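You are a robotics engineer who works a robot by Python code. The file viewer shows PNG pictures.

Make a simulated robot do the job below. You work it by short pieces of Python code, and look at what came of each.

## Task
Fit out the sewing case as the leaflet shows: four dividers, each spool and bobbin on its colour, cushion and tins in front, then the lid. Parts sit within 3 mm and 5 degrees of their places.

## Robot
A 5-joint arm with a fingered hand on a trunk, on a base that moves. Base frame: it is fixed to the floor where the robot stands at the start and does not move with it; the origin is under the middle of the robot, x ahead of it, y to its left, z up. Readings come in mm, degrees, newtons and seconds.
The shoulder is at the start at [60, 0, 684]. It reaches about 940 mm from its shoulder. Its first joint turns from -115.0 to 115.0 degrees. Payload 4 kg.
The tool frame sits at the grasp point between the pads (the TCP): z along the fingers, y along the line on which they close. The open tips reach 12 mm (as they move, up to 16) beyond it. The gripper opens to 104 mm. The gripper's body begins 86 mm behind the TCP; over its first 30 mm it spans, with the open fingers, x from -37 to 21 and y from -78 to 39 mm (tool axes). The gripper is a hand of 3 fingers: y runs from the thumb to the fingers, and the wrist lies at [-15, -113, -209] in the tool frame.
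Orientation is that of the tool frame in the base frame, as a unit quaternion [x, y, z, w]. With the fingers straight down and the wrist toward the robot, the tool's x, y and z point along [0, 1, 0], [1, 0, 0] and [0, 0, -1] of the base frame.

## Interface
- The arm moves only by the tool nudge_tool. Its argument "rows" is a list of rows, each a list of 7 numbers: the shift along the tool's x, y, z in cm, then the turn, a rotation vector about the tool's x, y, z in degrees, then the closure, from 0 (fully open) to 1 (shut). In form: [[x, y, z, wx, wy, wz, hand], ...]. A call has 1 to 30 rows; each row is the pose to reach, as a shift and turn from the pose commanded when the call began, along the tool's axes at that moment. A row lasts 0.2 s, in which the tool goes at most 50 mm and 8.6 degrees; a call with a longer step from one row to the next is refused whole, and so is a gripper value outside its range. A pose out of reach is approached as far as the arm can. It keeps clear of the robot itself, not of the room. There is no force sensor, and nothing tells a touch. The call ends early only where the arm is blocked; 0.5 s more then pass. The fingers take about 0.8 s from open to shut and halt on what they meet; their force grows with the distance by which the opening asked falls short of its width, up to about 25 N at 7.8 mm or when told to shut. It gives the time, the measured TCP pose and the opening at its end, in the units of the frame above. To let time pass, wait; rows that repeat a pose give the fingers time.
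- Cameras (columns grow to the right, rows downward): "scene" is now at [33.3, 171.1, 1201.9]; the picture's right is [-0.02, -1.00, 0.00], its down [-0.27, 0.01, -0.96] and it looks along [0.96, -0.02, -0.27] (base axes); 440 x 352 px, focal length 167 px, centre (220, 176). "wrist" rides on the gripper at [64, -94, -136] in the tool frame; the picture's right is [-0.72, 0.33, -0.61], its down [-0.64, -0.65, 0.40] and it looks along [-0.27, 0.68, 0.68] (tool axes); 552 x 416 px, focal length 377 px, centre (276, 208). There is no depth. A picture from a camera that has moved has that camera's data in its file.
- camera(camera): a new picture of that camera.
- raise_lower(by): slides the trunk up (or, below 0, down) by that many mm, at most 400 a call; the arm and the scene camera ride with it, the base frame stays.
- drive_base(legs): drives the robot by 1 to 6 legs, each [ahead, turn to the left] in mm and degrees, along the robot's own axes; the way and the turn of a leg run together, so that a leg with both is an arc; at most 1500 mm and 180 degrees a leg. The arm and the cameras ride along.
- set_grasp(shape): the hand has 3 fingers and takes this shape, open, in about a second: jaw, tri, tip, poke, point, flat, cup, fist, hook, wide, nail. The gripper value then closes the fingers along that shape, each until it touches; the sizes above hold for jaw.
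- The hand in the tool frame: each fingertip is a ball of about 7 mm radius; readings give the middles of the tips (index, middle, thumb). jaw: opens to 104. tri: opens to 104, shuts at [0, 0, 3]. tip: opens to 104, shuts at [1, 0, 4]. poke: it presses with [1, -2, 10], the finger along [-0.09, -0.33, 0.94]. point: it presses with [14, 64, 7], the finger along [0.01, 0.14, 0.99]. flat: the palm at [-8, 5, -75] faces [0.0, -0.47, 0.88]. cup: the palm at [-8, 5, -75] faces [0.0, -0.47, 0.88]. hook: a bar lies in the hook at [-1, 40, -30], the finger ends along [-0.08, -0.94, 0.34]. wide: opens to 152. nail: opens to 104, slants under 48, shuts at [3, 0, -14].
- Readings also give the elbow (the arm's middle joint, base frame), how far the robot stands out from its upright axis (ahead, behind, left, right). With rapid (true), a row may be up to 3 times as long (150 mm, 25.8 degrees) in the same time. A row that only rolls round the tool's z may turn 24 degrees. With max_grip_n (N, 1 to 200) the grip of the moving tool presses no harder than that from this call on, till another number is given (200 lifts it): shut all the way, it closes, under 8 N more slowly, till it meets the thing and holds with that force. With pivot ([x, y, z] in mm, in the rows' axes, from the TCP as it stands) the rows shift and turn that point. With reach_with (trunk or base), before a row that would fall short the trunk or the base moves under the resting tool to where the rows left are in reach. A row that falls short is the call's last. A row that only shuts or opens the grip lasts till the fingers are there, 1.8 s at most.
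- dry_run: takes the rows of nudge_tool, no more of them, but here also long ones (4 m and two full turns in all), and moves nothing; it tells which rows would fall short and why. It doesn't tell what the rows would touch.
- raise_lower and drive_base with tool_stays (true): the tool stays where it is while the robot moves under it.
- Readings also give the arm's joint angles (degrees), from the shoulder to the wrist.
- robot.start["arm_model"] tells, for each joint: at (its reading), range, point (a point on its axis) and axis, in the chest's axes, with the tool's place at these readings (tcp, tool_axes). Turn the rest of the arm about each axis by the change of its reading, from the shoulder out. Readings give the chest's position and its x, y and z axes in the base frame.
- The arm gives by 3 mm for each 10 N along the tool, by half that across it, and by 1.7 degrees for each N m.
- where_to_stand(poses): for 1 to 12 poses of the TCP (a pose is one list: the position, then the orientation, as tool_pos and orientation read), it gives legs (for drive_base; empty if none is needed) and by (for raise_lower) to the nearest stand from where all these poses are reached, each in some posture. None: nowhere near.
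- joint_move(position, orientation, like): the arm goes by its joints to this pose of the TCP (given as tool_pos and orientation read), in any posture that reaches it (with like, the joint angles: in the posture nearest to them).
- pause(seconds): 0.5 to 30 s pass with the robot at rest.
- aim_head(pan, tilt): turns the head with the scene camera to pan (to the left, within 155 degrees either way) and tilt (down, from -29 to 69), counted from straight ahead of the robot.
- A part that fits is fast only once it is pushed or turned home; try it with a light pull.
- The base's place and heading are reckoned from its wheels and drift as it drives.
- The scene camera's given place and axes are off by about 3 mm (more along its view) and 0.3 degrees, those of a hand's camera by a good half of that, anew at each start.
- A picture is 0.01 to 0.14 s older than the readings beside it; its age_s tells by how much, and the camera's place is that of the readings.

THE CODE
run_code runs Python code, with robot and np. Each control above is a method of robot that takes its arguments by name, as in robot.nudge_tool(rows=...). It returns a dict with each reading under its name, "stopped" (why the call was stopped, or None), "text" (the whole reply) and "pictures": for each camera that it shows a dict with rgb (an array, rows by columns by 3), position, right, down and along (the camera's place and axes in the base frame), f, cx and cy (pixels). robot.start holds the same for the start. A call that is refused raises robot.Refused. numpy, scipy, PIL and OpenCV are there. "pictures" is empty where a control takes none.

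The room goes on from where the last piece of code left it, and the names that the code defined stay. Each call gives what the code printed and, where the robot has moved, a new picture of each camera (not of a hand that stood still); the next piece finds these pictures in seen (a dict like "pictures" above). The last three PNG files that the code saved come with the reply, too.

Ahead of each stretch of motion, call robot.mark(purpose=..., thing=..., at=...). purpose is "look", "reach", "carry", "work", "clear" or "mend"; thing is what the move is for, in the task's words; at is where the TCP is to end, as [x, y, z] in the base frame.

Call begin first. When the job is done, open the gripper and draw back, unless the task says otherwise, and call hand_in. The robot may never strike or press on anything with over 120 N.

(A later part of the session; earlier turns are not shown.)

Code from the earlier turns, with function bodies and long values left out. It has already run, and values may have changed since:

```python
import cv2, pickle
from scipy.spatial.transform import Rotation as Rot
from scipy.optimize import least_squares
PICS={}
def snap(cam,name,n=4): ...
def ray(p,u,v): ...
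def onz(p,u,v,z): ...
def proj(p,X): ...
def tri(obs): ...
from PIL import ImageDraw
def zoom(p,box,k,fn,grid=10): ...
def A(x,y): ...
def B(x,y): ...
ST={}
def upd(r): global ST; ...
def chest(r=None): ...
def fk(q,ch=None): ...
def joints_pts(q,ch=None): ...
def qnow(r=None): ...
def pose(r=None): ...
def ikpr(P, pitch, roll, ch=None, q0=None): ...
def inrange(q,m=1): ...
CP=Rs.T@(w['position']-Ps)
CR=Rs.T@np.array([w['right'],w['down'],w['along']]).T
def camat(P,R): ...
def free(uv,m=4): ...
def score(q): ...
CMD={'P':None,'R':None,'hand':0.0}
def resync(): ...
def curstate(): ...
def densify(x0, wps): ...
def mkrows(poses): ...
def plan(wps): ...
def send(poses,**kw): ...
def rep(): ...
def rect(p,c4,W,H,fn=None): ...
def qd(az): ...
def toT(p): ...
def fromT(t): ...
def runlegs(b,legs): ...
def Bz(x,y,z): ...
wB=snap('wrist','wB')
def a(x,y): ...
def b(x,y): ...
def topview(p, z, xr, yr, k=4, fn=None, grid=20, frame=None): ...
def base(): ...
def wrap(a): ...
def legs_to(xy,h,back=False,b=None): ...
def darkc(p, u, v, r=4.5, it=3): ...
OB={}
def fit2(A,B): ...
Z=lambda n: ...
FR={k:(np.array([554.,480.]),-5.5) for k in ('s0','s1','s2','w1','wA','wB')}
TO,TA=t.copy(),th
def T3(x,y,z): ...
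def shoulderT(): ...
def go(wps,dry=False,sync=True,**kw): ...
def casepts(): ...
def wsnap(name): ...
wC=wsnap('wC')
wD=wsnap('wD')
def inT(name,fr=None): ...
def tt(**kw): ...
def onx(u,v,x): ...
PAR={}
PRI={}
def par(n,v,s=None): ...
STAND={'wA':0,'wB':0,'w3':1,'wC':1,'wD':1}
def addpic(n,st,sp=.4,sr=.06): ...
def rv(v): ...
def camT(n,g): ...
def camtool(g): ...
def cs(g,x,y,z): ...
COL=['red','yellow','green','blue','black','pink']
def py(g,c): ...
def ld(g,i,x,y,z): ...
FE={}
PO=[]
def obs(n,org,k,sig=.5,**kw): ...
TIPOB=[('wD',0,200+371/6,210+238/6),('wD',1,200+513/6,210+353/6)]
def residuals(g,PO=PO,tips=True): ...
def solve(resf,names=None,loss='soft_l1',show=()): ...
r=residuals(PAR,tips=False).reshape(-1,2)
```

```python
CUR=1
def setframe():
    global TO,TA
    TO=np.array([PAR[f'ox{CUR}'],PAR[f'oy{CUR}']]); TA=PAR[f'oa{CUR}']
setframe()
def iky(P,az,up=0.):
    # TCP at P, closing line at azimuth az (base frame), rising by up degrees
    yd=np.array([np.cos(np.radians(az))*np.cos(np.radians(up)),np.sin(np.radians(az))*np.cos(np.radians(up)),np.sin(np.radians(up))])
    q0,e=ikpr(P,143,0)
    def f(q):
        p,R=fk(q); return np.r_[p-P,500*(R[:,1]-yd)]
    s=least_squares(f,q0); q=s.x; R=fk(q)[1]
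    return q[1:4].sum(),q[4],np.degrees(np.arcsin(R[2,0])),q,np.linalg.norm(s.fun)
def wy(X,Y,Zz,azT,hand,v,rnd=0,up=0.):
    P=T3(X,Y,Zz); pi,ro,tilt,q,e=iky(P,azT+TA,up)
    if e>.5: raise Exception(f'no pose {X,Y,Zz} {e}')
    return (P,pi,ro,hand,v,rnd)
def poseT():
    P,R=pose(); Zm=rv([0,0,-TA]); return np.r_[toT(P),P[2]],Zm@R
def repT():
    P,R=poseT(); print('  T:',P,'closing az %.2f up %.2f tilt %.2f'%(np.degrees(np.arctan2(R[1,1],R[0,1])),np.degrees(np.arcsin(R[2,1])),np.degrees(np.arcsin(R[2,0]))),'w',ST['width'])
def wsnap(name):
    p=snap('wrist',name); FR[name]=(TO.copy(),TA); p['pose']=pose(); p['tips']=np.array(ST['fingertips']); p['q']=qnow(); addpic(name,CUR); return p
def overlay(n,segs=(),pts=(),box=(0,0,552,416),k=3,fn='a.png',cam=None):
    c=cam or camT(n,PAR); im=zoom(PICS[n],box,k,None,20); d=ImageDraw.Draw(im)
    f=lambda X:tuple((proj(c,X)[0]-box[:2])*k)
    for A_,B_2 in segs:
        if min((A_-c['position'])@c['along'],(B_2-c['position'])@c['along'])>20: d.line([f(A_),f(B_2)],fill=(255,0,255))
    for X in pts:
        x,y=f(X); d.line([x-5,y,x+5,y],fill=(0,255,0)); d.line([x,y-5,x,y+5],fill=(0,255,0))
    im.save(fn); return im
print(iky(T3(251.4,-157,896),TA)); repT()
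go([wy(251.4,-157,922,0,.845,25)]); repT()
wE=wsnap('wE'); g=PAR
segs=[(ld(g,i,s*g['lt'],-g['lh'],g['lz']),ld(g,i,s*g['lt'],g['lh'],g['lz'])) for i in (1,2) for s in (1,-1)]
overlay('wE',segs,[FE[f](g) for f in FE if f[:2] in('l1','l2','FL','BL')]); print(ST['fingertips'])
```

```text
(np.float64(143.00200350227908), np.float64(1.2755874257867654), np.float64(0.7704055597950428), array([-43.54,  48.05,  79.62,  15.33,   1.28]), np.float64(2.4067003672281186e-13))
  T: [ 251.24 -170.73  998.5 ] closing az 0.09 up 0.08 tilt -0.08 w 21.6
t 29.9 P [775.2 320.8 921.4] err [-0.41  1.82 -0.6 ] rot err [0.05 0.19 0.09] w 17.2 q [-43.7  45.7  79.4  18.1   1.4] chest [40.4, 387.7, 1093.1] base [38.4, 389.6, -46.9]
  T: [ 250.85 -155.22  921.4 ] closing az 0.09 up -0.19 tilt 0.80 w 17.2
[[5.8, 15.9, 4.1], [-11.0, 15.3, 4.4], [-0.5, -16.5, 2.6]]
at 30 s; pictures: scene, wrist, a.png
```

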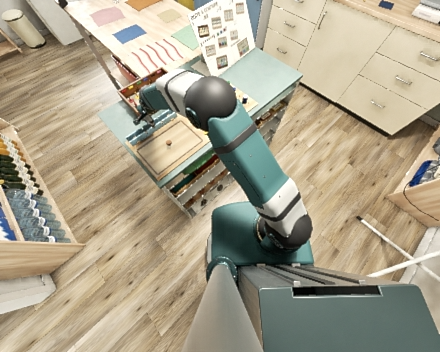

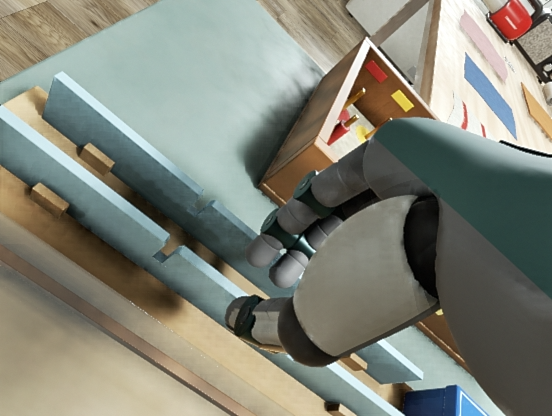

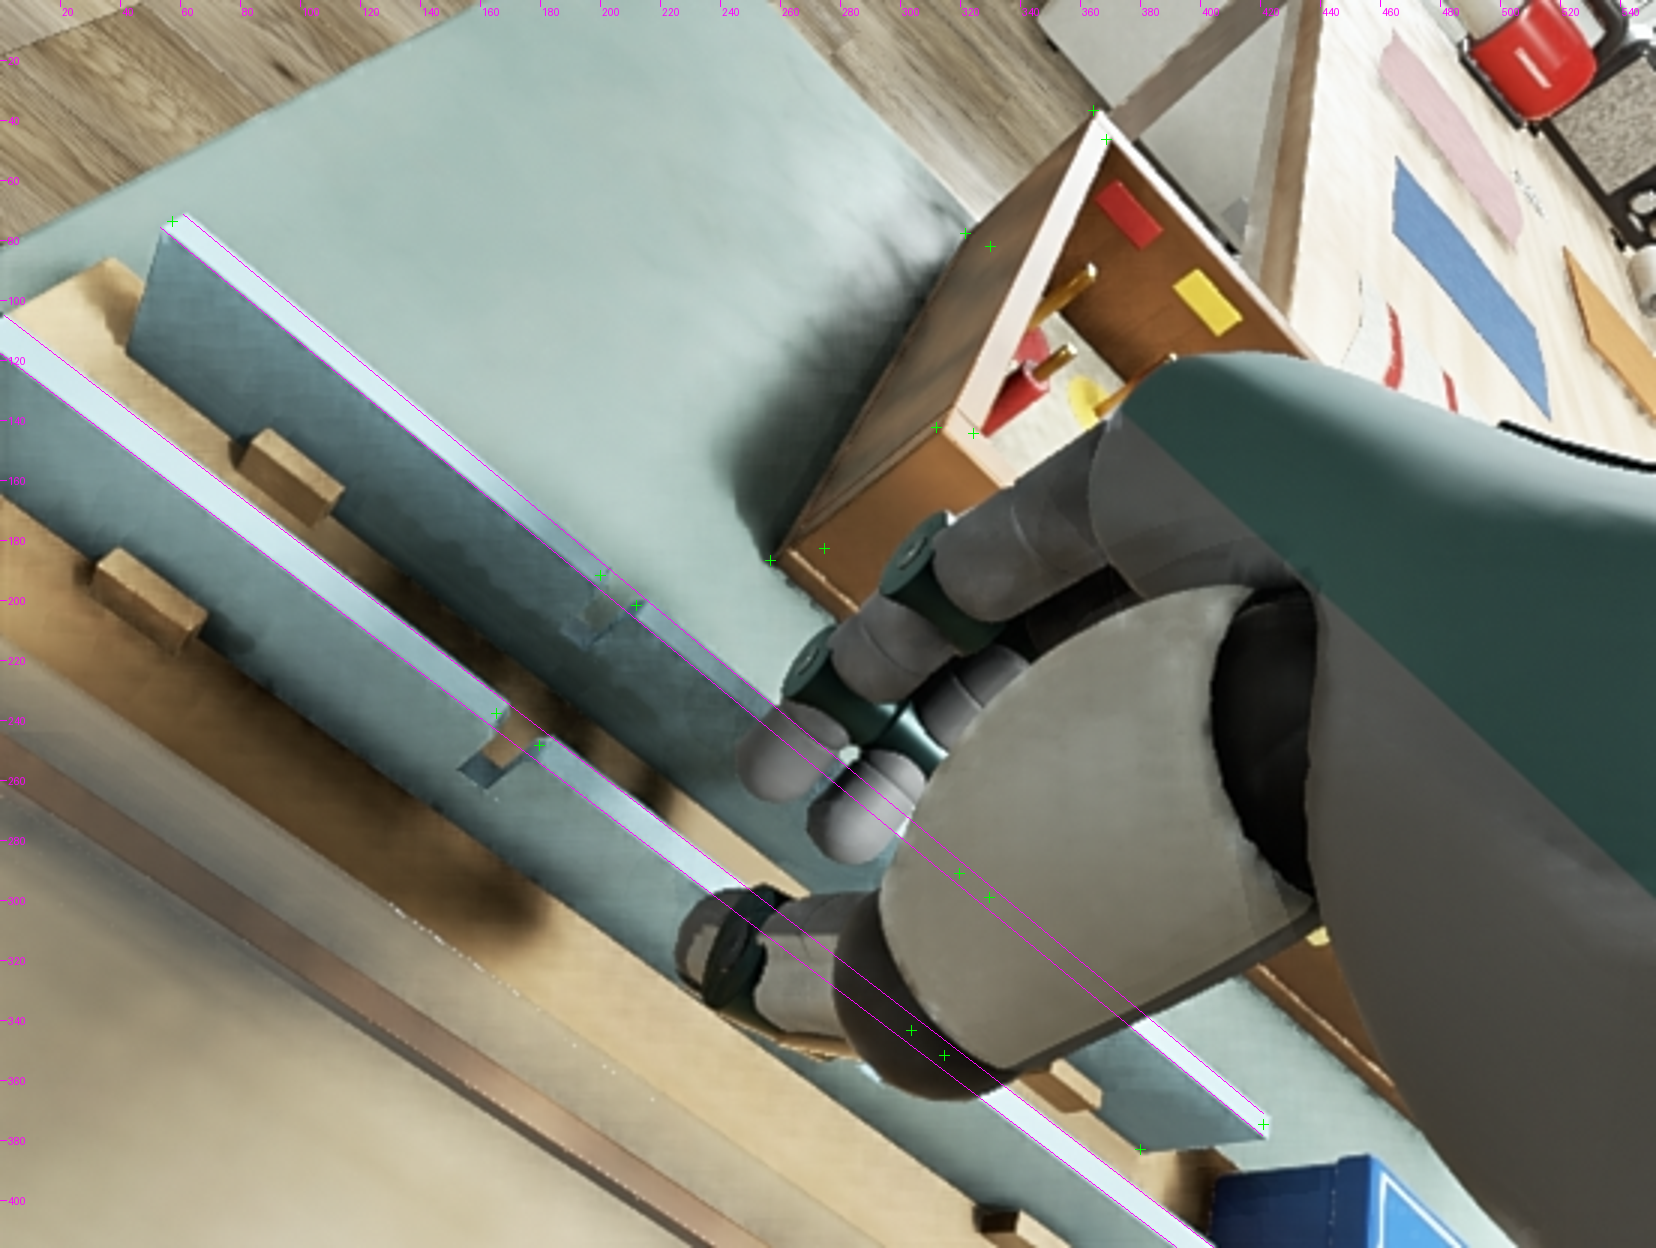

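```python
from scipy.ndimage import map_coordinates
for n,v,s in [('rd',15,3),('rp',2.2,1),('rs',5.3,1),('lw',11,3),('lhh',4.5,2)]: par(n,v,s)
def handmask(p,m=5):
    ct=camtool(PAR); tp=proj(ct,p['tips']) if 'tips' in p else proj(ct,np.array([[6.5,58.2,3],[-11.3,59.3,3.8],[.3,-59.7,1.7]]))
    M=np.zeros((416,552),np.uint8)
    def circ(c,r): return [c+r*np.array([np.cos(t),np.sin(t)]) for t in np.linspace(0,6.28,16)]
    def hull(pts): cv2.fillConvexPoly(M,cv2.convexHull(np.array(pts).astype(np.int32)),1)
    hull(circ(tp[0]+(3,0),18)+circ(tp[1]+(3,0),18)+[(305,163),(325,150),(372,135),(380,250)])
    op=np.clip((-(p['tips'][2][1] if 'tips' in p else -60)-8)/52,0,1)
    hull(circ(tp[2]+(2,0),22+6*op)+[(292,292),(278,345+30*op),(310,372+12*op),(345,365)])
    hull([(288,300),(310,250),(365,135),(385,117),(420,116),(552,148),(552,416),(485,416),(440,315),(335,368),(300,375)])
    if op>.3: hull([(280,310),(410,300),(440,315),(345,372),(290,388),(265,340)])
    return cv2.dilate(M,np.ones((2*m+1,2*m+1),np.uint8))
def box(c,h,ang=0): return ('b',np.array(c,float),np.array(h,float),rv([0,0,ang]) if np.isscalar(ang) else ang)
def cyl(x,y,r,z0,z1): return ('c',np.array([x,y]),r,z0,z1)
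def hidden(o,X,occ,eps=1.2):
    D=X-o; L=np.linalg.norm(D,axis=1); D=D/L[:,None]; hid=np.zeros(len(X),bool)
    for ob in occ:
        if ob[0]=='b':
            oo=ob[3].T@(o-ob[1]); dd=D@ob[3]; dd=np.where(np.abs(dd)<1e-9,1e-9,dd); h=ob[2]-.25
            t1=(-h-oo)/dd;t2=(h-oo)/dd; tn=np.minimum(t1,t2).max(1); tf=np.maximum(t1,t2).min(1)
        else:
            oo=o[:2]-ob[1]; a_=(D[:,:2]**2).sum(1); b_=D[:,:2]@oo; c_=oo@oo-(ob[2]-.3)**2; ds=b_*b_-a_*c_; sq=np.sqrt(np.maximum(ds,0))
            t1=(ob[3]+.25-o[2])/D[:,2];t2=(ob[4]-.25-o[2])/D[:,2]
            tn=np.maximum((-b_-sq)/a_,np.minimum(t1,t2)); tf=np.where(ds>0,np.minimum((-b_+sq)/a_,np.maximum(t1,t2)),-1)
        hid|=(tn<tf)&(tn<L-.1)&(tf>0)
    return hid
def seg(fa,fb,n,m=.06):
    t=np.linspace(m,1-m,n)[:,None]
    def f(g,c):
        A_,B_=fa(g),fb(g); return A_+(B_-A_)*t,np.tile((B_-A_)/np.linalg.norm(B_-A_),(n,1))
    return f
def circle(fc,fr,n=16):
    t=np.linspace(0,2*np.pi,n,endpoint=False); U=np.c_[np.cos(t),np.sin(t),0*t]; V=np.c_[-np.sin(t),np.cos(t),0*t]
    return lambda g,c:(fc(g)+fr(g)*U,V)
def silh(fa,fb,fr,n=3,m=.25):
    t=np.linspace(m,1-m,n)[:,None]
    def f(g,c):
        A_,B_=fa(g),fb(g); ax=(B_-A_)/np.linalg.norm(B_-A_); s=np.cross(ax,A_-c['position']); s*=fr(g)/np.linalg.norm(s); X=A_+(B_-A_)*t
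        return np.r_[X+s,X-s],np.tile(ax,(2*n,1))
    return f
def case_prims():
    E={}
    for k in ('ti','to'):
        for u,v,n in (('FL','FR',16),('BL','BR',16),('FL','BL',12),('FR','BR',12)): E[u+v+k]=seg(FE[u+k],FE[v+k],n)
    E['backfloor']=seg(FE['BLfi'],FE['BRfi'],16); E['leftfloor']=seg(FE['FLfi'],FE['BLfi'],10)
    for c in COL:
        E['disc'+c]=circle(FE['sd_'+c],lambda g:g['rd'],12)
        E['pin'+c]=silh(FE['sd_'+c],FE['st_'+c],lambda g:g['rp'],3,.2)
        E['post'+c]=silh(lambda g,c=c:cs(g,g['xb'],py(g,c),g['zf']),FE['bs_'+c],lambda g:g['rs'],3,.15)
        E['postb'+c]=circle(lambda g,c=c:cs(g,g['xb'],py(g,c),g['zf']),lambda g:g['rs'],8)
        q=lambda sy,sz,c=c:(lambda g:cs(g,g['a']-.4,py(g,c)+sy*g['lw'],g['zl']+sz*g['lhh']))
        E['lt'+c]=seg(q(1,1),q(-1,1),3,.2);E['lb'+c]=seg(q(1,-1),q(-1,-1),3,.2);E['ll'+c]=seg(q(1,1),q(1,-1),2,.35);E['lr'+c]=seg(q(-1,1),q(-1,-1),2,.35)
    return E
def case_occ(g):
    zc=(g['zt']+g['z0'])/2; hz=(g['zt']-g['z0'])/2; t=g['tw']/2; O=[]
    for s in (1,-1):
        O.append(box(cs(g,s*(g['a']+t),0,zc),(t,g['b']+2*t,hz),g['ca'])); O.append(box(cs(g,0,s*(g['b']+t),zc),(g['a']+2*t,t,hz),g['ca']))
        for s2 in (1,-1):
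            O.append(box(cs(g,s*30,s2*(g['b']-2),g['zf']+14),(7,4,16),g['ca'])); O.append(box(cs(g,s*(g['a']-2),s2*45,g['zf']+14),(4,7,16),g['ca']))
    for c in COL:
        X=FE['sd_'+c](g); O.append(cyl(X[0],X[1],g['rp'],g['zf'],g['hs']+2)); X=FE['bs_'+c](g); O.append(cyl(X[0],X[1],g['rs'],g['zf'],g['hsh'])); O.append(cyl(X[0],X[1],g['rp'],g['zf'],g['hb']+2))
    return O
def ld_prims(i):
    E={}
    for s in (1,-1):
        for j,(y0,y1) in enumerate([(-1,-.38),(-.29,.29),(.38,1)]):
            E[f'l{i}top{s}{j}']=seg(lambda g,s=s,y0=y0:ld(g,i,s*g['lt'],y0*g['lh'],g['lz']),lambda g,s=s,y1=y1:ld(g,i,s*g['lt'],y1*g['lh'],g['lz']),7)
        E[f'l{i}end{s}']=seg(lambda g,s=s:ld(g,i,g['lt'],s*g['lh'],g['lz']),lambda g,s=s:ld(g,i,-g['lt'],s*g['lh'],g['lz']),2,.4)
        E[f'l{i}endv{s}']=seg(lambda g,s=s:ld(g,i,-g['lt'],s*g['lh'],g['lz']),lambda g,s=s:ld(g,i,-g['lt'],s*g['lh'],g['ztr']),4,.2)
    E[f'l{i}bot']=seg(lambda g:ld(g,i,-g['lt'],-.6*g['lh'],g['ztr']),lambda g:ld(g,i,-g['lt'],.6*g['lh'],g['ztr']),12)
    return E
def ld_occ(g,i): return [box(ld(g,i,0,0,(g['lz']+g['ztr'])/2),(g['lt'],g['lh'],(g['lz']-g['ztr'])/2),g['la'])]
def findedges(p,cam,E,occ,R=3.,thr=7,g=None,mask=None):
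    g=g or PAR; img=p['rgb'].astype(float); M=handmask(p) if mask is None else mask; out=[]
    ts=np.arange(-R-1.5,R+1.51,.25)
    for name,f in E.items():
        X,Tn=f(g,cam)
        zc=(X-cam['position'])@cam['along']
        uv=proj(cam,X); d=proj(cam,X+.1*Tn)-uv; d/=np.linalg.norm(d,axis=1)[:,None]+1e-12; nr=np.c_[-d[:,1],d[:,0]]
        ok=(zc>30)&(uv[:,0]>R+2)&(uv[:,0]<550-R)&(uv[:,1]>R+2)&(uv[:,1]<414-R)
        if not ok.any(): continue
        ok&=M[np.clip(uv[:,1],0,415).astype(int),np.clip(uv[:,0],0,551).astype(int)]==0
        ok&=~hidden(cam['position'],X,occ)
        idx=[];Q=[]
        for i in np.nonzero(ok)[0]:
            S=uv[i]+ts[:,None,None]*nr[i]+np.array([-1.2,0,1.2])[None,:,None]*d[i]-.5
            pr=np.stack([map_coordinates(img[...,k],[S[...,1],S[...,0]],order=1,mode='nearest').mean(1) for k in range(3)],1)
            gr=np.linalg.norm(pr[4:]-pr[:-4],axis=1)/1.73; t2=ts[2:-2]
            j=np.argmax(gr*np.exp(-.5*(t2/(R*.8))**2))
            while 0<j<len(gr)-1 and max(gr[j-1],gr[j+1])>gr[j]: j+=1 if gr[j+1]>gr[j-1] else -1
            if gr[j]<thr or abs(t2[j])>R: continue
            sl=slice(max(j-4,0),j+5); w=np.clip(gr[sl]-.5*gr[j],0,None); idx.append(i); Q.append(uv[i]+nr[i]*(w@t2[sl]/w.sum()))
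        if idx: out.append((name,f,np.array(idx),np.array(Q),nr[idx]))
    return out
def edgeres(g,cam,ed,sig=.7):
    if not ed: return np.zeros(0)
    X=np.concatenate([f(g,cam)[0][i] for _,f,i,_,_ in ed]); Q=np.concatenate([e[3] for e in ed]); N=np.concatenate([e[4] for e in ed])
    return ((proj(cam,X)-Q)*N).sum(1)/sig
def showedges(p,cam,ed,fn,box_=(0,0,552,416),k=3,E=None):
    im=zoom(p,box_,k,None,20); d=ImageDraw.Draw(im)
    for (nm,f,i,Q,N) in ed:
        uv=proj(cam,f(PAR,cam)[0][i])
        for a_,q,n in zip(uv,Q,N):
            e=abs((a_-q)@n); x,y=(a_-box_[:2])*k; tx,ty=n[1]*4,-n[0]*4
            d.line([x-tx,y-ty,x+tx,y+ty],fill=(0,255,0) if e<.6 else (255,0,255),width=1)
    im.save(fn)
obs('wE',(0,0),3,1.,FLto=(945,429),BLto=(1100,110),lb_red=(1129,214),lb_yellow=(1207,302),l2R=(1268,1126),l2L=(174,221),l2Rb=(1143,1152))
SD=solve(residuals,show=['dcx','dcy','dcz','lz','zf'])
CE=case_prims(); ED={}
import time; t0=time.time()
for it,R_ in enumerate((3,2)):
    for n in ('wB','wC','wD','wE'):
        ED[n]=findedges(PICS[n],camT(n,PAR),{**CE,**ld_prims(1),**ld_prims(2)},case_occ(PAR)+ld_occ(PAR,1)+ld_occ(PAR,2),R_)
    def allres(g): return np.concatenate([residuals(g)]+[edgeres(g,camT(n,g),ED[n]) for n in ED])
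    SD=solve(allres,show='all' if it else ())
print(time.time()-t0)
showedges(wC,camT('wC',PAR),ED['wC'],'a.png'); showedges(wE,camT('wE',PAR),ED['wE'],'b.png')
```

```text
n 216 rms 0.49 | dcx=-0.80(0.56) dcy=0.24(0.56) dcz=2.43(1.18) lz=901.86(1.35) zf=869.49(1.52)
n 983 rms 0.55 | 
n 986 rms 0.44 | dcx=-0.91(0.53) drx=0.11(0.09) dcy=0.02(0.52) dry=-0.09(0.07) dcz=1.87(1.13) drz=-0.04(0.09) ox0=554.00(0.00) oy0=480.00(0.00) oa0=-5.50(0.00) ox1=537.20(0.76) oy1=495.34(0.67) oa1=-4.38(0.07) wApx=0.09(0.35) wArx=0.01(0.06) wApy=-0.00(0.38) wAry=-0.01(0.05) wApz=-0.12(0.34) wArz=-0.00(0.05) wBpx=-0.09(0.35) wBrx=0.00(0.05) wBpy=-0.01(0.38) wBry=0.03(0.05) wBpz=-0.09(0.35) wBrz=0.00(0.05) w3px=-0.17(0.38) w3rx=-0.00(0.06) w3py=0.08(0.38) w3ry=0.02(0.06) w3pz=0.17(0.35) w3rz=0.00(0.05) wCpx=0.31(0.28) wCrx=0.02(0.05) wCpy=-0.12(0.33) wCry=0.03(0.04) wCpz=-0.44(0.31) wCrz=0.04(0.04) wDpx=-0.10(0.27) wDrx=0.00(0.05) wDpy=-0.07(0.31) wDry=-0.08(0.04) wDpz=0.77(0.30) wDrz=-0.02(0.04) cx=453.30(1.22) cy=-289.25(1.06) ca=0.06(0.13) a=90.06(0.29) b=134.98(0.33) tw=8.50(0.10) zf=870.18(1.31) zt=925.22(1.22) z0=863.22(1.38) y1=20.98(0.11) y2=69.89(0.19) y3=111.85(0.28) xs=59.34(0.28) xb=-0.25(0.23) hs=903.03(1.29) hb=908.52(1.29) hsh=895.95(1.31) zl=912.99(1.24) l1x=249.93(1.02) l2x=283.97(1.08) ly=-159.52(0.88) la=0.09(0.13) lh=134.35(0.35) lt=2.63(0.04) lz=902.43(1.24) ln=44.93(0.17) lnw=4.12(0.13) zsp=913.08(2.27) zbo=881.27(2.60) ztr=868.81(1.31) sp_redx=207.62(0.98) sp_redy=-495.42(0.90) sp_blackx=145.89(0.78) sp_blacky=-479.40(0.80) sp_greenx=146.47(0.80) sp_greeny=-425.19(0.74) sp_yellowx=91.69(0.69) sp_yellowy=-496.80(0.80) sp_bluex=74.00(0.74) sp_bluey=-615.89(1.19) bo_pinkx=197.00(1.01) bo_pinky=-409.29(0.80) bo_greenx=240.66(1.24) bo_greeny=-656.07(1.58) bo_bluex=181.31(0.99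) bo_bluey=-643.52(1.47) sp_pinkx=206.31(1.04) sp_pinky=-371.37(0.81) bo_redx=142.55(0.87) bo_redy=-373.94(0.77) bo_yellowx=63.49(0.77) bo_yellowy=-328.05(0.79) wEpx=-0.04(0.28) wErx=-0.02(0.05) wEpy=0.11(0.31) wEry=0.00(0.05) wEpz=-0.28(0.33) wErz=-0.00(0.04) rd=15.60(0.11) rp=2.75(0.11) rs=5.58(0.08) lw=12.13(0.14) lhh=5.21(0.12)
26.080643892288208
at 30 s; pictures: a.png, b.png
```

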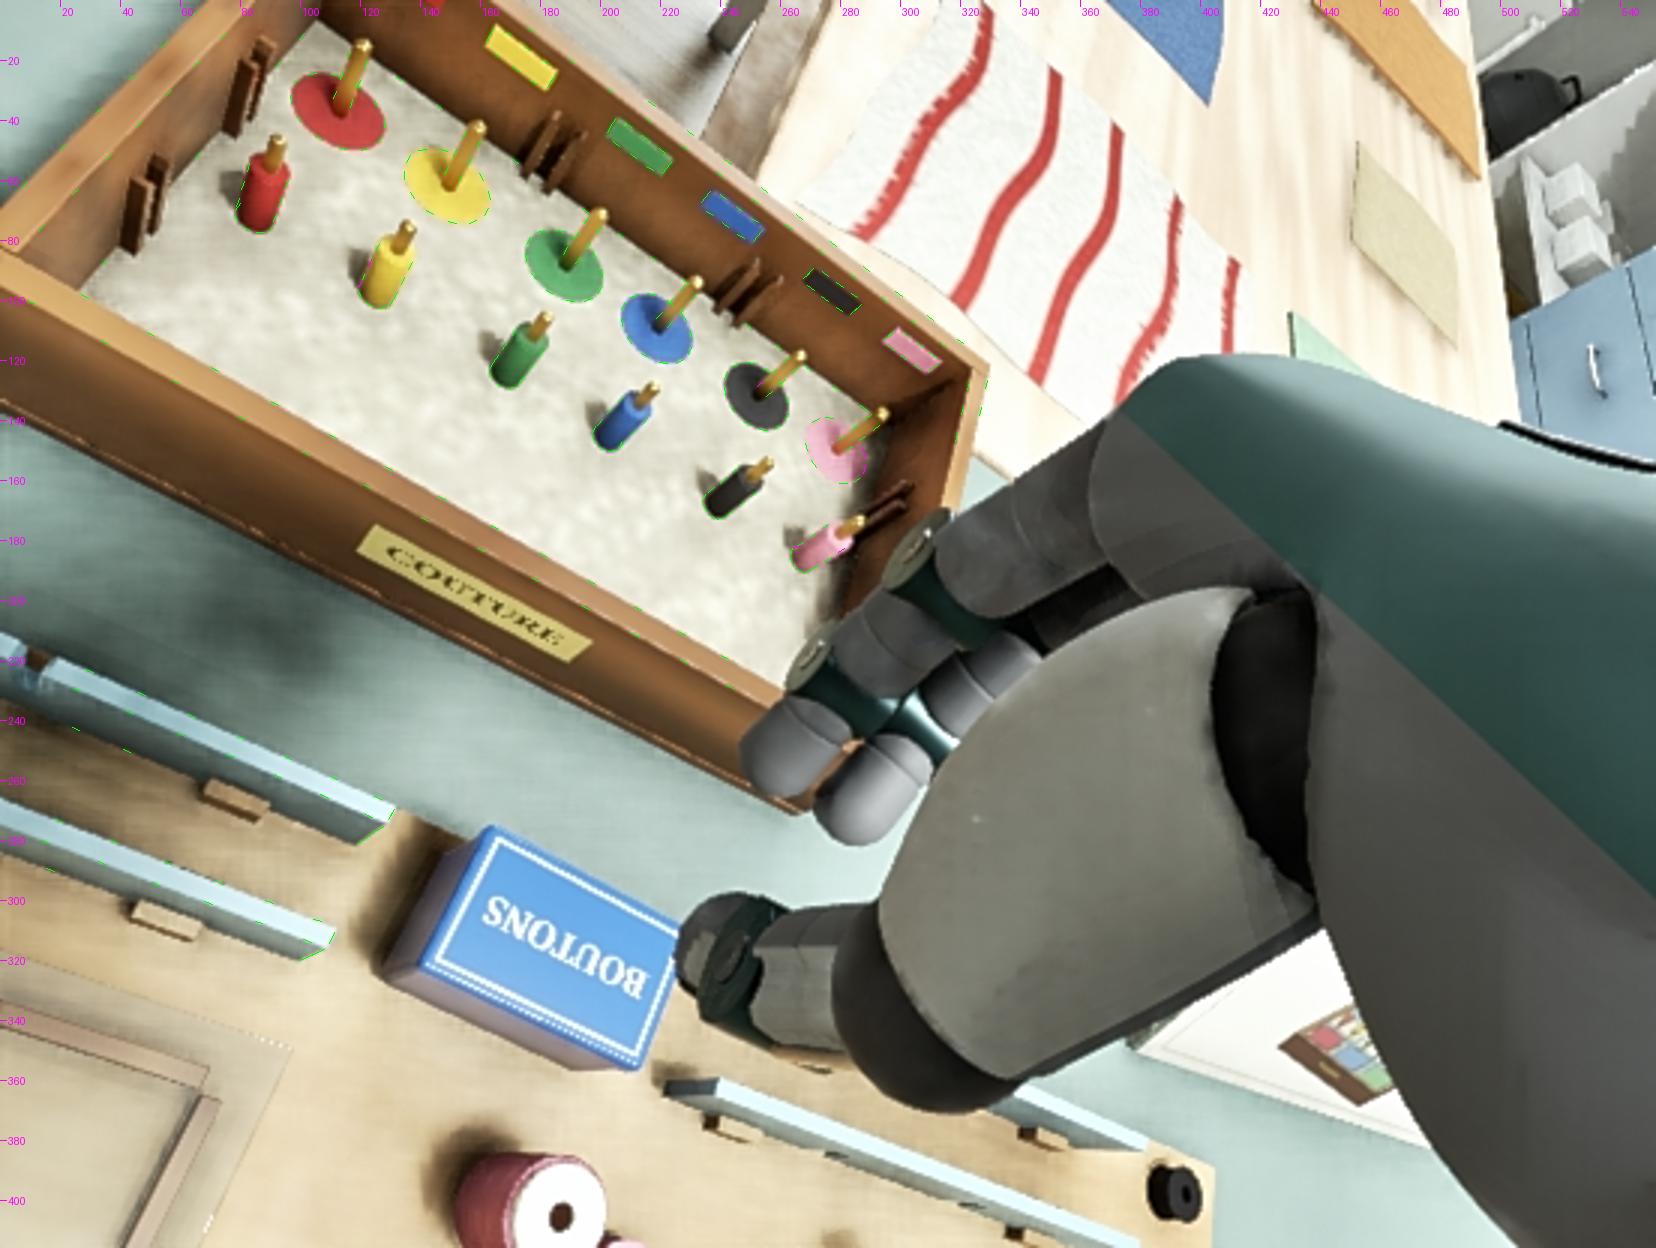

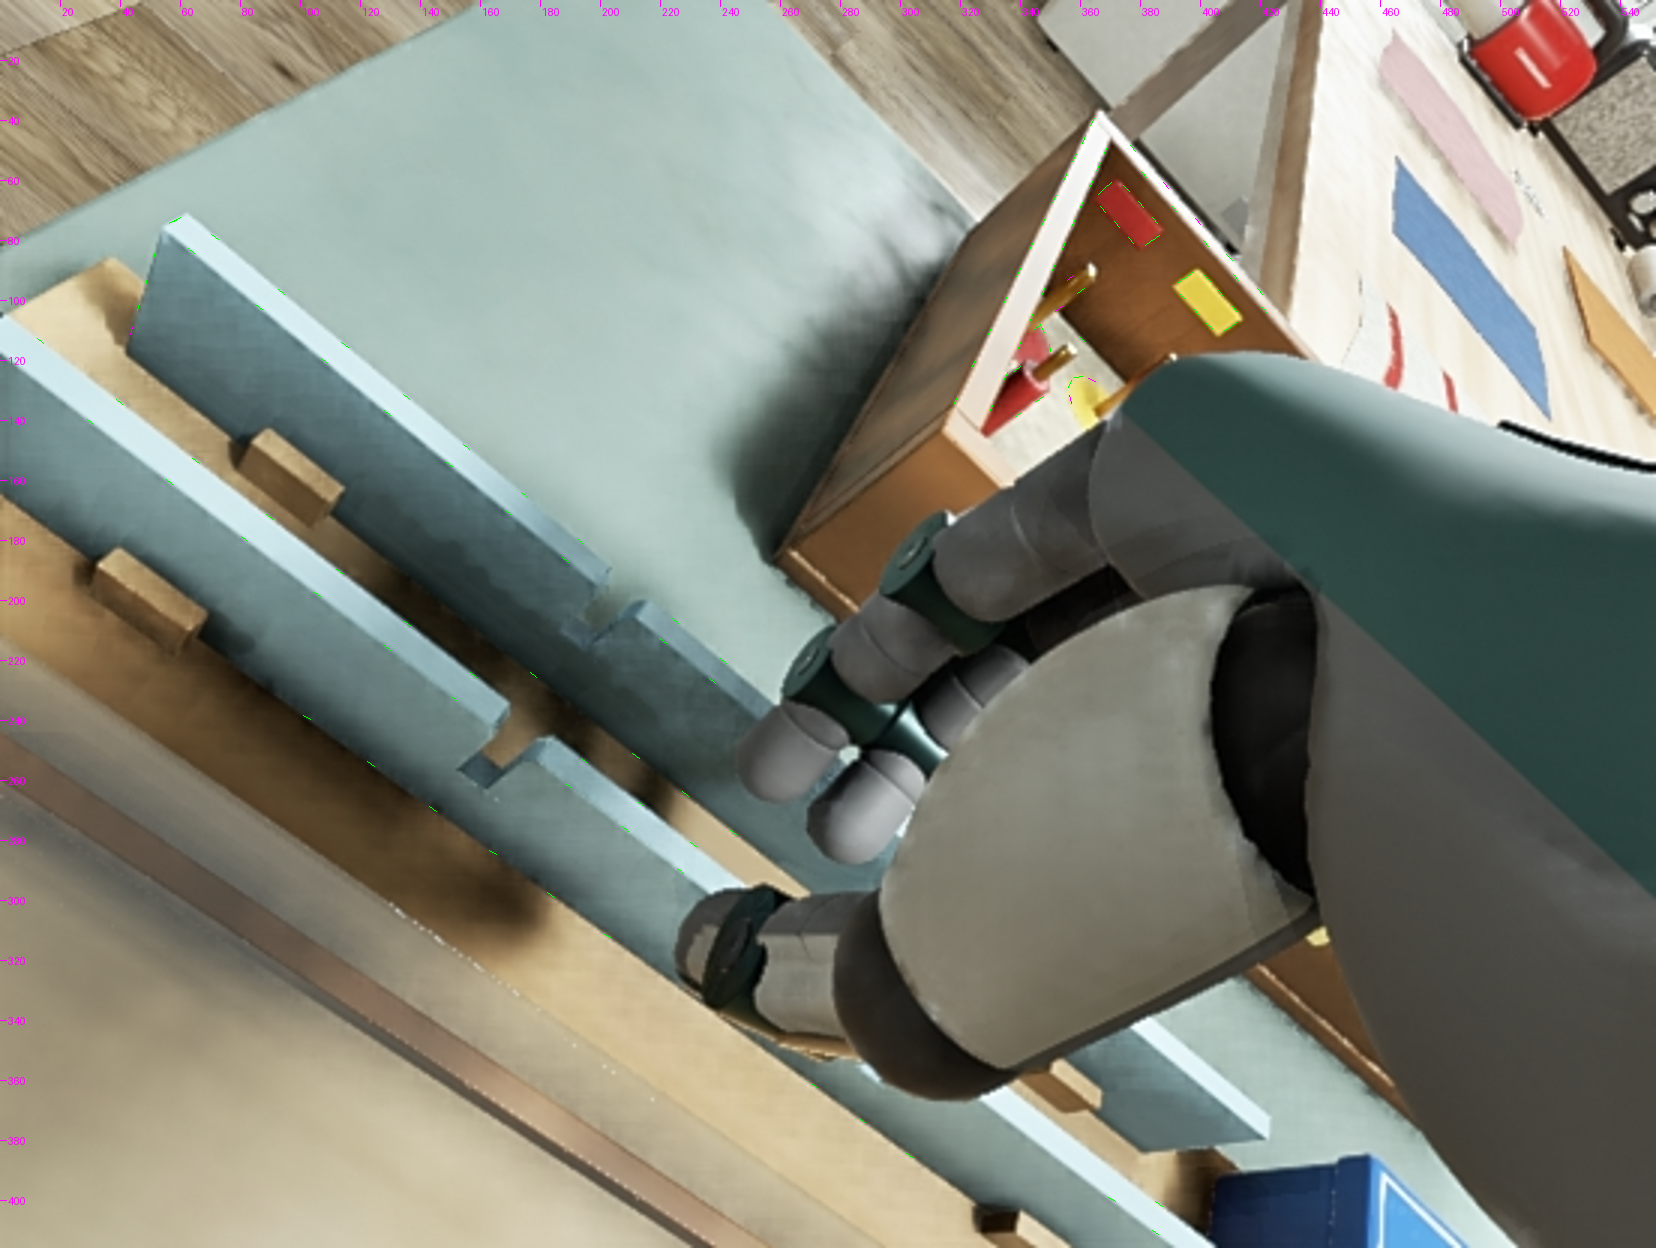

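```python
setframe(); g=PAR
def tocase(X):
    c,s=np.cos(np.radians(g['ca'])),np.sin(np.radians(g['ca'])); d=np.array(X[:2])-(g['cx'],g['cy']); return np.array([c*d[0]+s*d[1],-s*d[0]+c*d[1]])
cC=camT('wC',g)
for uv in [(44.7,85.3),(39.5,82.2),(50.6,78.8),(78.6,46.6),(73.8,43.8),(83.5,41.0),(150+172/7,20+276/7),(150+228/7,20+314/7),(150+623/7,20+594/7),(150+669/7,20+625/7)]: print(uv,tocase(onz(cC,*uv,g['zf'])))
def ony(c,u,v,y):
    o,d=ray(c,u,v); return o+d*(y-o[1])/d[1]
for uv in [(43.3,59.5),(51.3,50.8),(80,19.5),(87,11.6)]:
    X=ony(cC,*uv,g['cy']+g['b']); print('rib top',tocase(X),X[2])
def grip(h,n=1,**kw):
    resync(); r=send([(CMD['P'].copy(),CMD['R'].copy(),h)]*n,**kw); return r
robot.mark(purpose='reach',thing='first long divider',at=[float(v) for v in T3(g['l1x']+.4,g['ly']+2.5,898)])
go([wy(g['l1x']+.4,g['ly']+2.5,898,g['la'],.845,12)]); repT()
r=grip(1.0); print(r['fingertips'],r['width']); repT()
wF=wsnap('wF')
zoom(wF,(0,0,552,416),3,'a.png',20);
```

```text
(44.7, 85.3) [-36.7  130.26]
(39.5, 82.2) [-36.65 134.85]
(50.6, 78.8) [-27.27 130.07]
(78.6, 46.6) [ 23.   129.85]
(73.8, 43.8) [ 22.67 134.45]
(83.5, 41.0) [ 32.56 129.79]
(174.57142857142858, 59.42857142857143) [85.07 49.43]
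(182.57142857142856, 64.85714285714286) [85.35 39.06]
(239.0, 104.85714285714286) [ 84.97 -41.04]
(245.57142857142856, 109.28571428571429) [ 85.25 -51.  ]
rib top [-36.14 135.02] 902.4257010651087
rib top [-23.88 135.01] 902.3708864924058
rib top [ 24.54 134.96] 902.3150002070812
rib top [ 37.35 134.95] 902.7903809222147
t 30.7 P [773.8 319.3 904.1] err [-1.01 -0.36  6.1 ] rot err [-0.11 -0.45 -0.17] w 16.6 q [-43.6  47.2  80.   15.3   1.2] chest [40.0, 388.2, 1094.1] base [38.4, 389.6, -46.9]
  T: [ 249.35 -157.45  904.1 ] closing az -0.08 up 0.46 tilt 0.67 w 16.6
[[7.8, 6.0, 4.3], [-11.0, 6.9, 3.9], [0.2, -8.5, 3.0]] 0.0
  T: [ 250.44 -157.27  897.  ] closing az 0.09 up -0.11 tilt 0.73 w 0.0
at 32 s; pictures: scene, wrist, a.png
```

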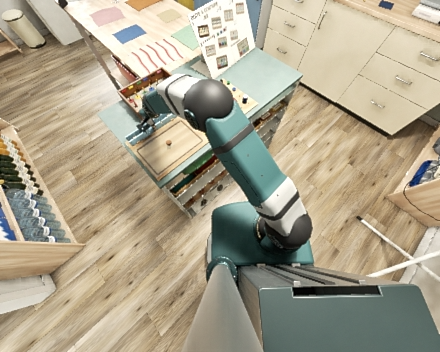

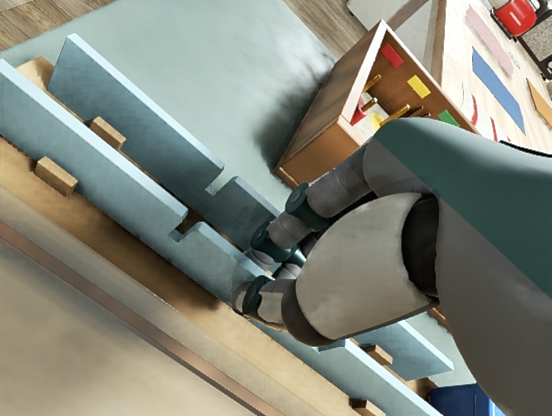

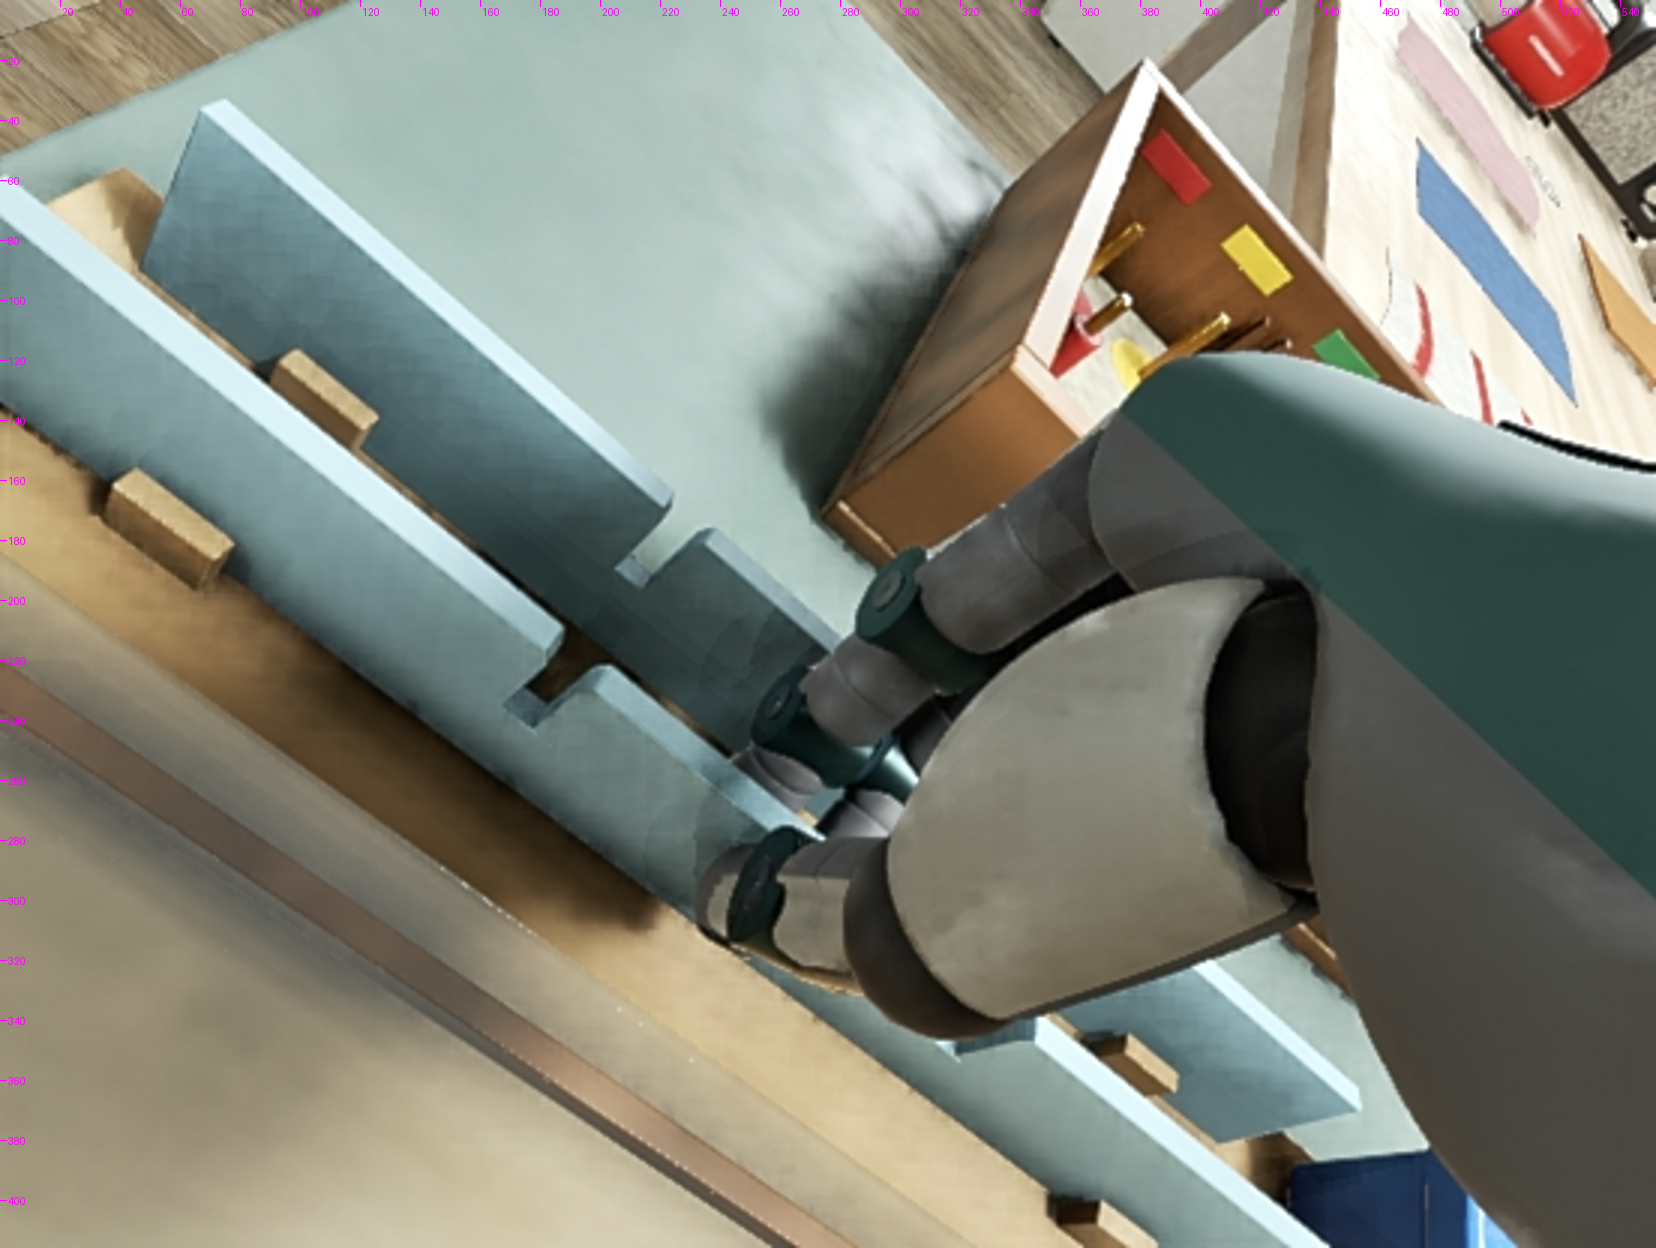

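```python
rr=robot.camera(camera='wrist'); print([k for k in rr]); print(rr.get('tool_pos'),ST['tool_pos'])
def settle():
    for i in range(8):
        a_=robot.camera(camera='scene')
        if i and a_['tool_pos']==prev: break
        prev=a_['tool_pos']
    return a_
robot.mark(purpose='carry',thing='first long divider',at=[float(v) for v in T3(g['cx']+30,g['cy']+2.5,899)])
P,R=poseT()
go([wy(P[0],P[1],915,g['la'],1,10,5),wy(P[0],P[1],1000,g['la'],1,35)]); repT()
for i in range(4):
    rr=robot.camera(camera='wrist'); print(rr.get('clock'),rr.get('tool_pos'),rr['pictures']['wrist']['position'])
wG=wsnap('wG'); print(ST['fingertips'])
zoom(wF,(140,170,260,270),10,'a.png',10);
```

```text
['stopped', 'text', 'taken', 'pictures']
None [774.9, 319.4, 897.0]
t 33.4 P [ 775.1  318.8 1003.2] err [ 0.2 -0.6  3.2] rot err [-0.06  0.11 -0.  ] w 0.0 q [-43.6  39.1  76.7  27.2   1.3] chest [41.1, 386.4, 1092.0] base [38.4, 389.6, -46.9]
  T: [ 250.69 -157.85 1003.2 ] closing az 0.09 up -0.11 tilt 0.73 w 0.0
None None [ 683.9  387.5 1140.8]
None None [ 683.9  387.5 1140.8]
None None [ 683.9  387.5 1140.8]
None None [ 683.9  387.5 1140.8]
[[7.8, 6.0, 4.3], [-8.4, 7.0, 4.0], [0.4, -7.2, 3.5]]
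at 33 s; pictures: scene, wrist, a.png
```

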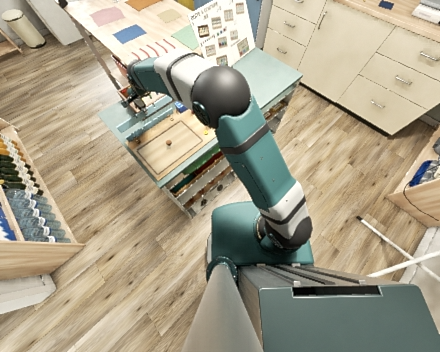

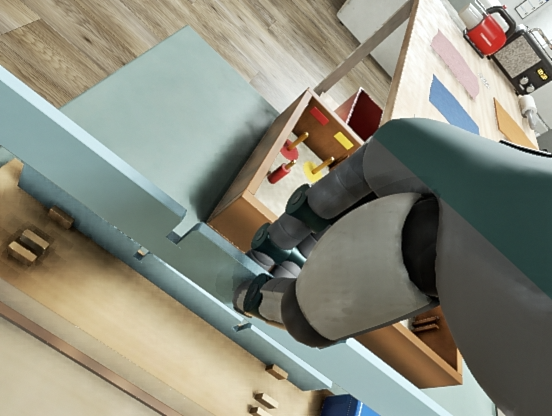

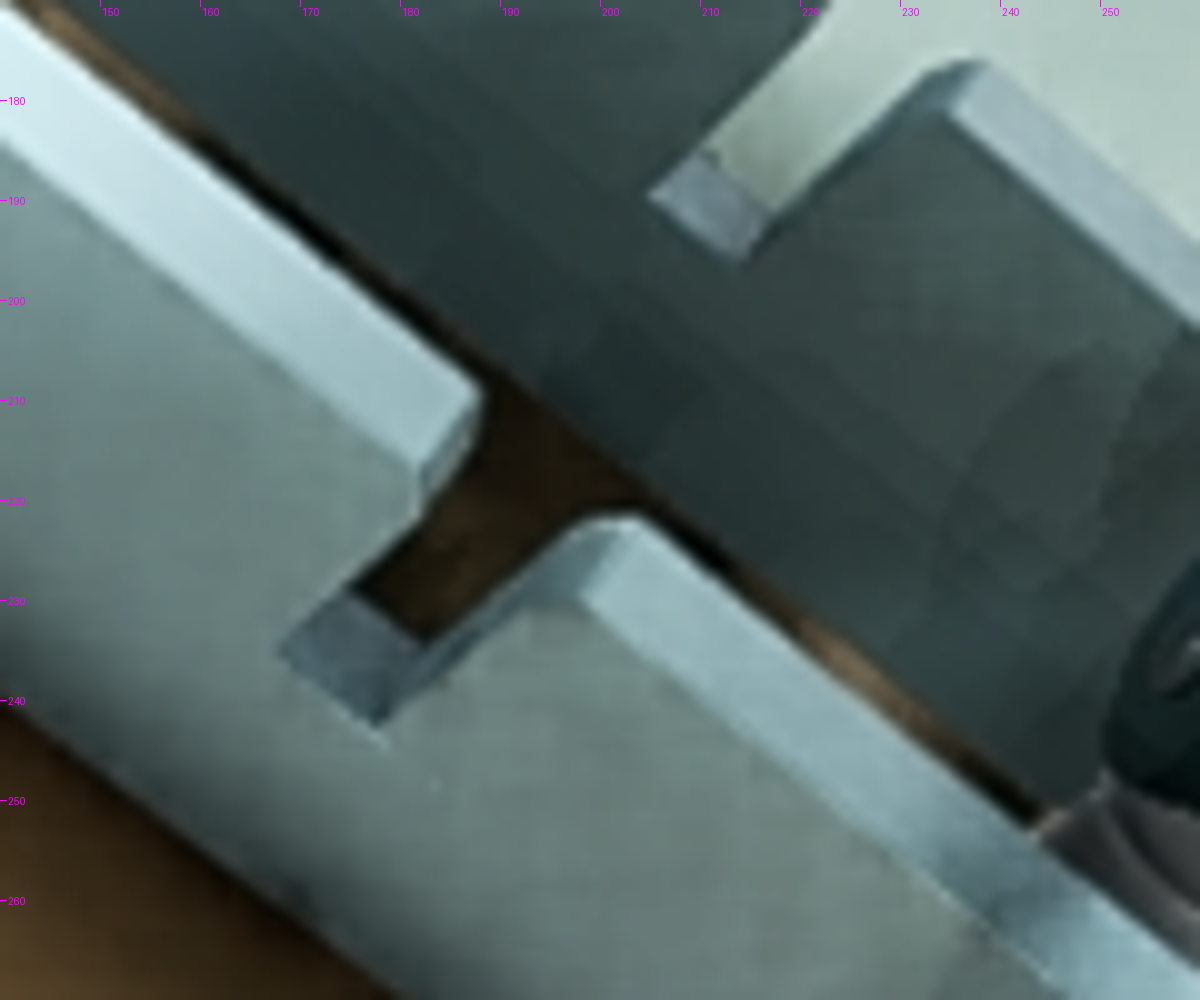

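```python
L_=[]
for k in ('wC','wD','wE','wF','wG'):
    P,R=PICS[k]['pose']; p=PICS[k]; M=R.T@np.array([p['right'],p['down'],p['along']]).T
    L_.append((R.T@(p['position']-P),M)); print(k,L_[-1][0],np.degrees(Rot.from_matrix(M@CR.T).as_rotvec()))
print(robot.camera(camera='wrist')['text'])
cF=camT('wF',PAR)
def onxT(c,u,v,x):
    o,d=ray(c,u,v); return o+d*(x-o[0])/d[0]
for nm,uv in dict(a=(181.8,217.2),b=(181.6,222),c=(167.7,235.3),d=(177.8,242.8),e=(192.5,230.5),f=(197.8,229.6)).items():
    X=onxT(cF,*uv,PAR['l1x']-2.5); print(nm,X[1]-PAR['ly'],X[2]-PAR['lz'])
for nm,uv in dict(topL=(202/3,110/3),botL=(141/3,268/3),topR=(1362/3,1111/3),botR=(1217/3,1141/3),nb1=(204.8,189.6),nb2=(213.8,196.4)).items():
    X=onxT(cF,*uv,PAR['l2x']-2.5); print(nm,X[1]-PAR['ly'],X[2]-PAR['lz'])
zoom(wG,(0,40,552,416),3,'a.png',20);
```

```text
wC [  64.61  -94.91 -137.04] [-0.04 -0.13  0.18]
wD [  64.11  -94.38 -135.53] [0.1  0.08 0.02]
wE [  63.74  -94.66 -136.7 ] [ 0.09  0.07 -0.08]
wF [  63.29  -94.64 -140.43] [-0.01  0.09  0.09]
wG [  63.41  -96.35 -136.63] [-0.01  0.05  0.04]
taken
a 49.79832909178306 3.8775824504383536
b 48.38561673893891 1.0881653669173375
c 48.13148681585035 -13.664233698021462
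d 42.60074033496369 -13.490812642939204
e 42.647010270736246 1.1473000854646216
f 41.5067881061789 4.043841015639941
topL 131.58632098892923 5.069679439183574
botL 133.3514477034022 -31.581613076511303
topR -131.65135128761534 5.28751356340058
botR -135.77901697766242 -32.10379606360857
nb1 46.92626632324507 -13.76677924843193
nb2 41.29290345409126 -13.341252366816548
at 33 s; pictures: a.png
```

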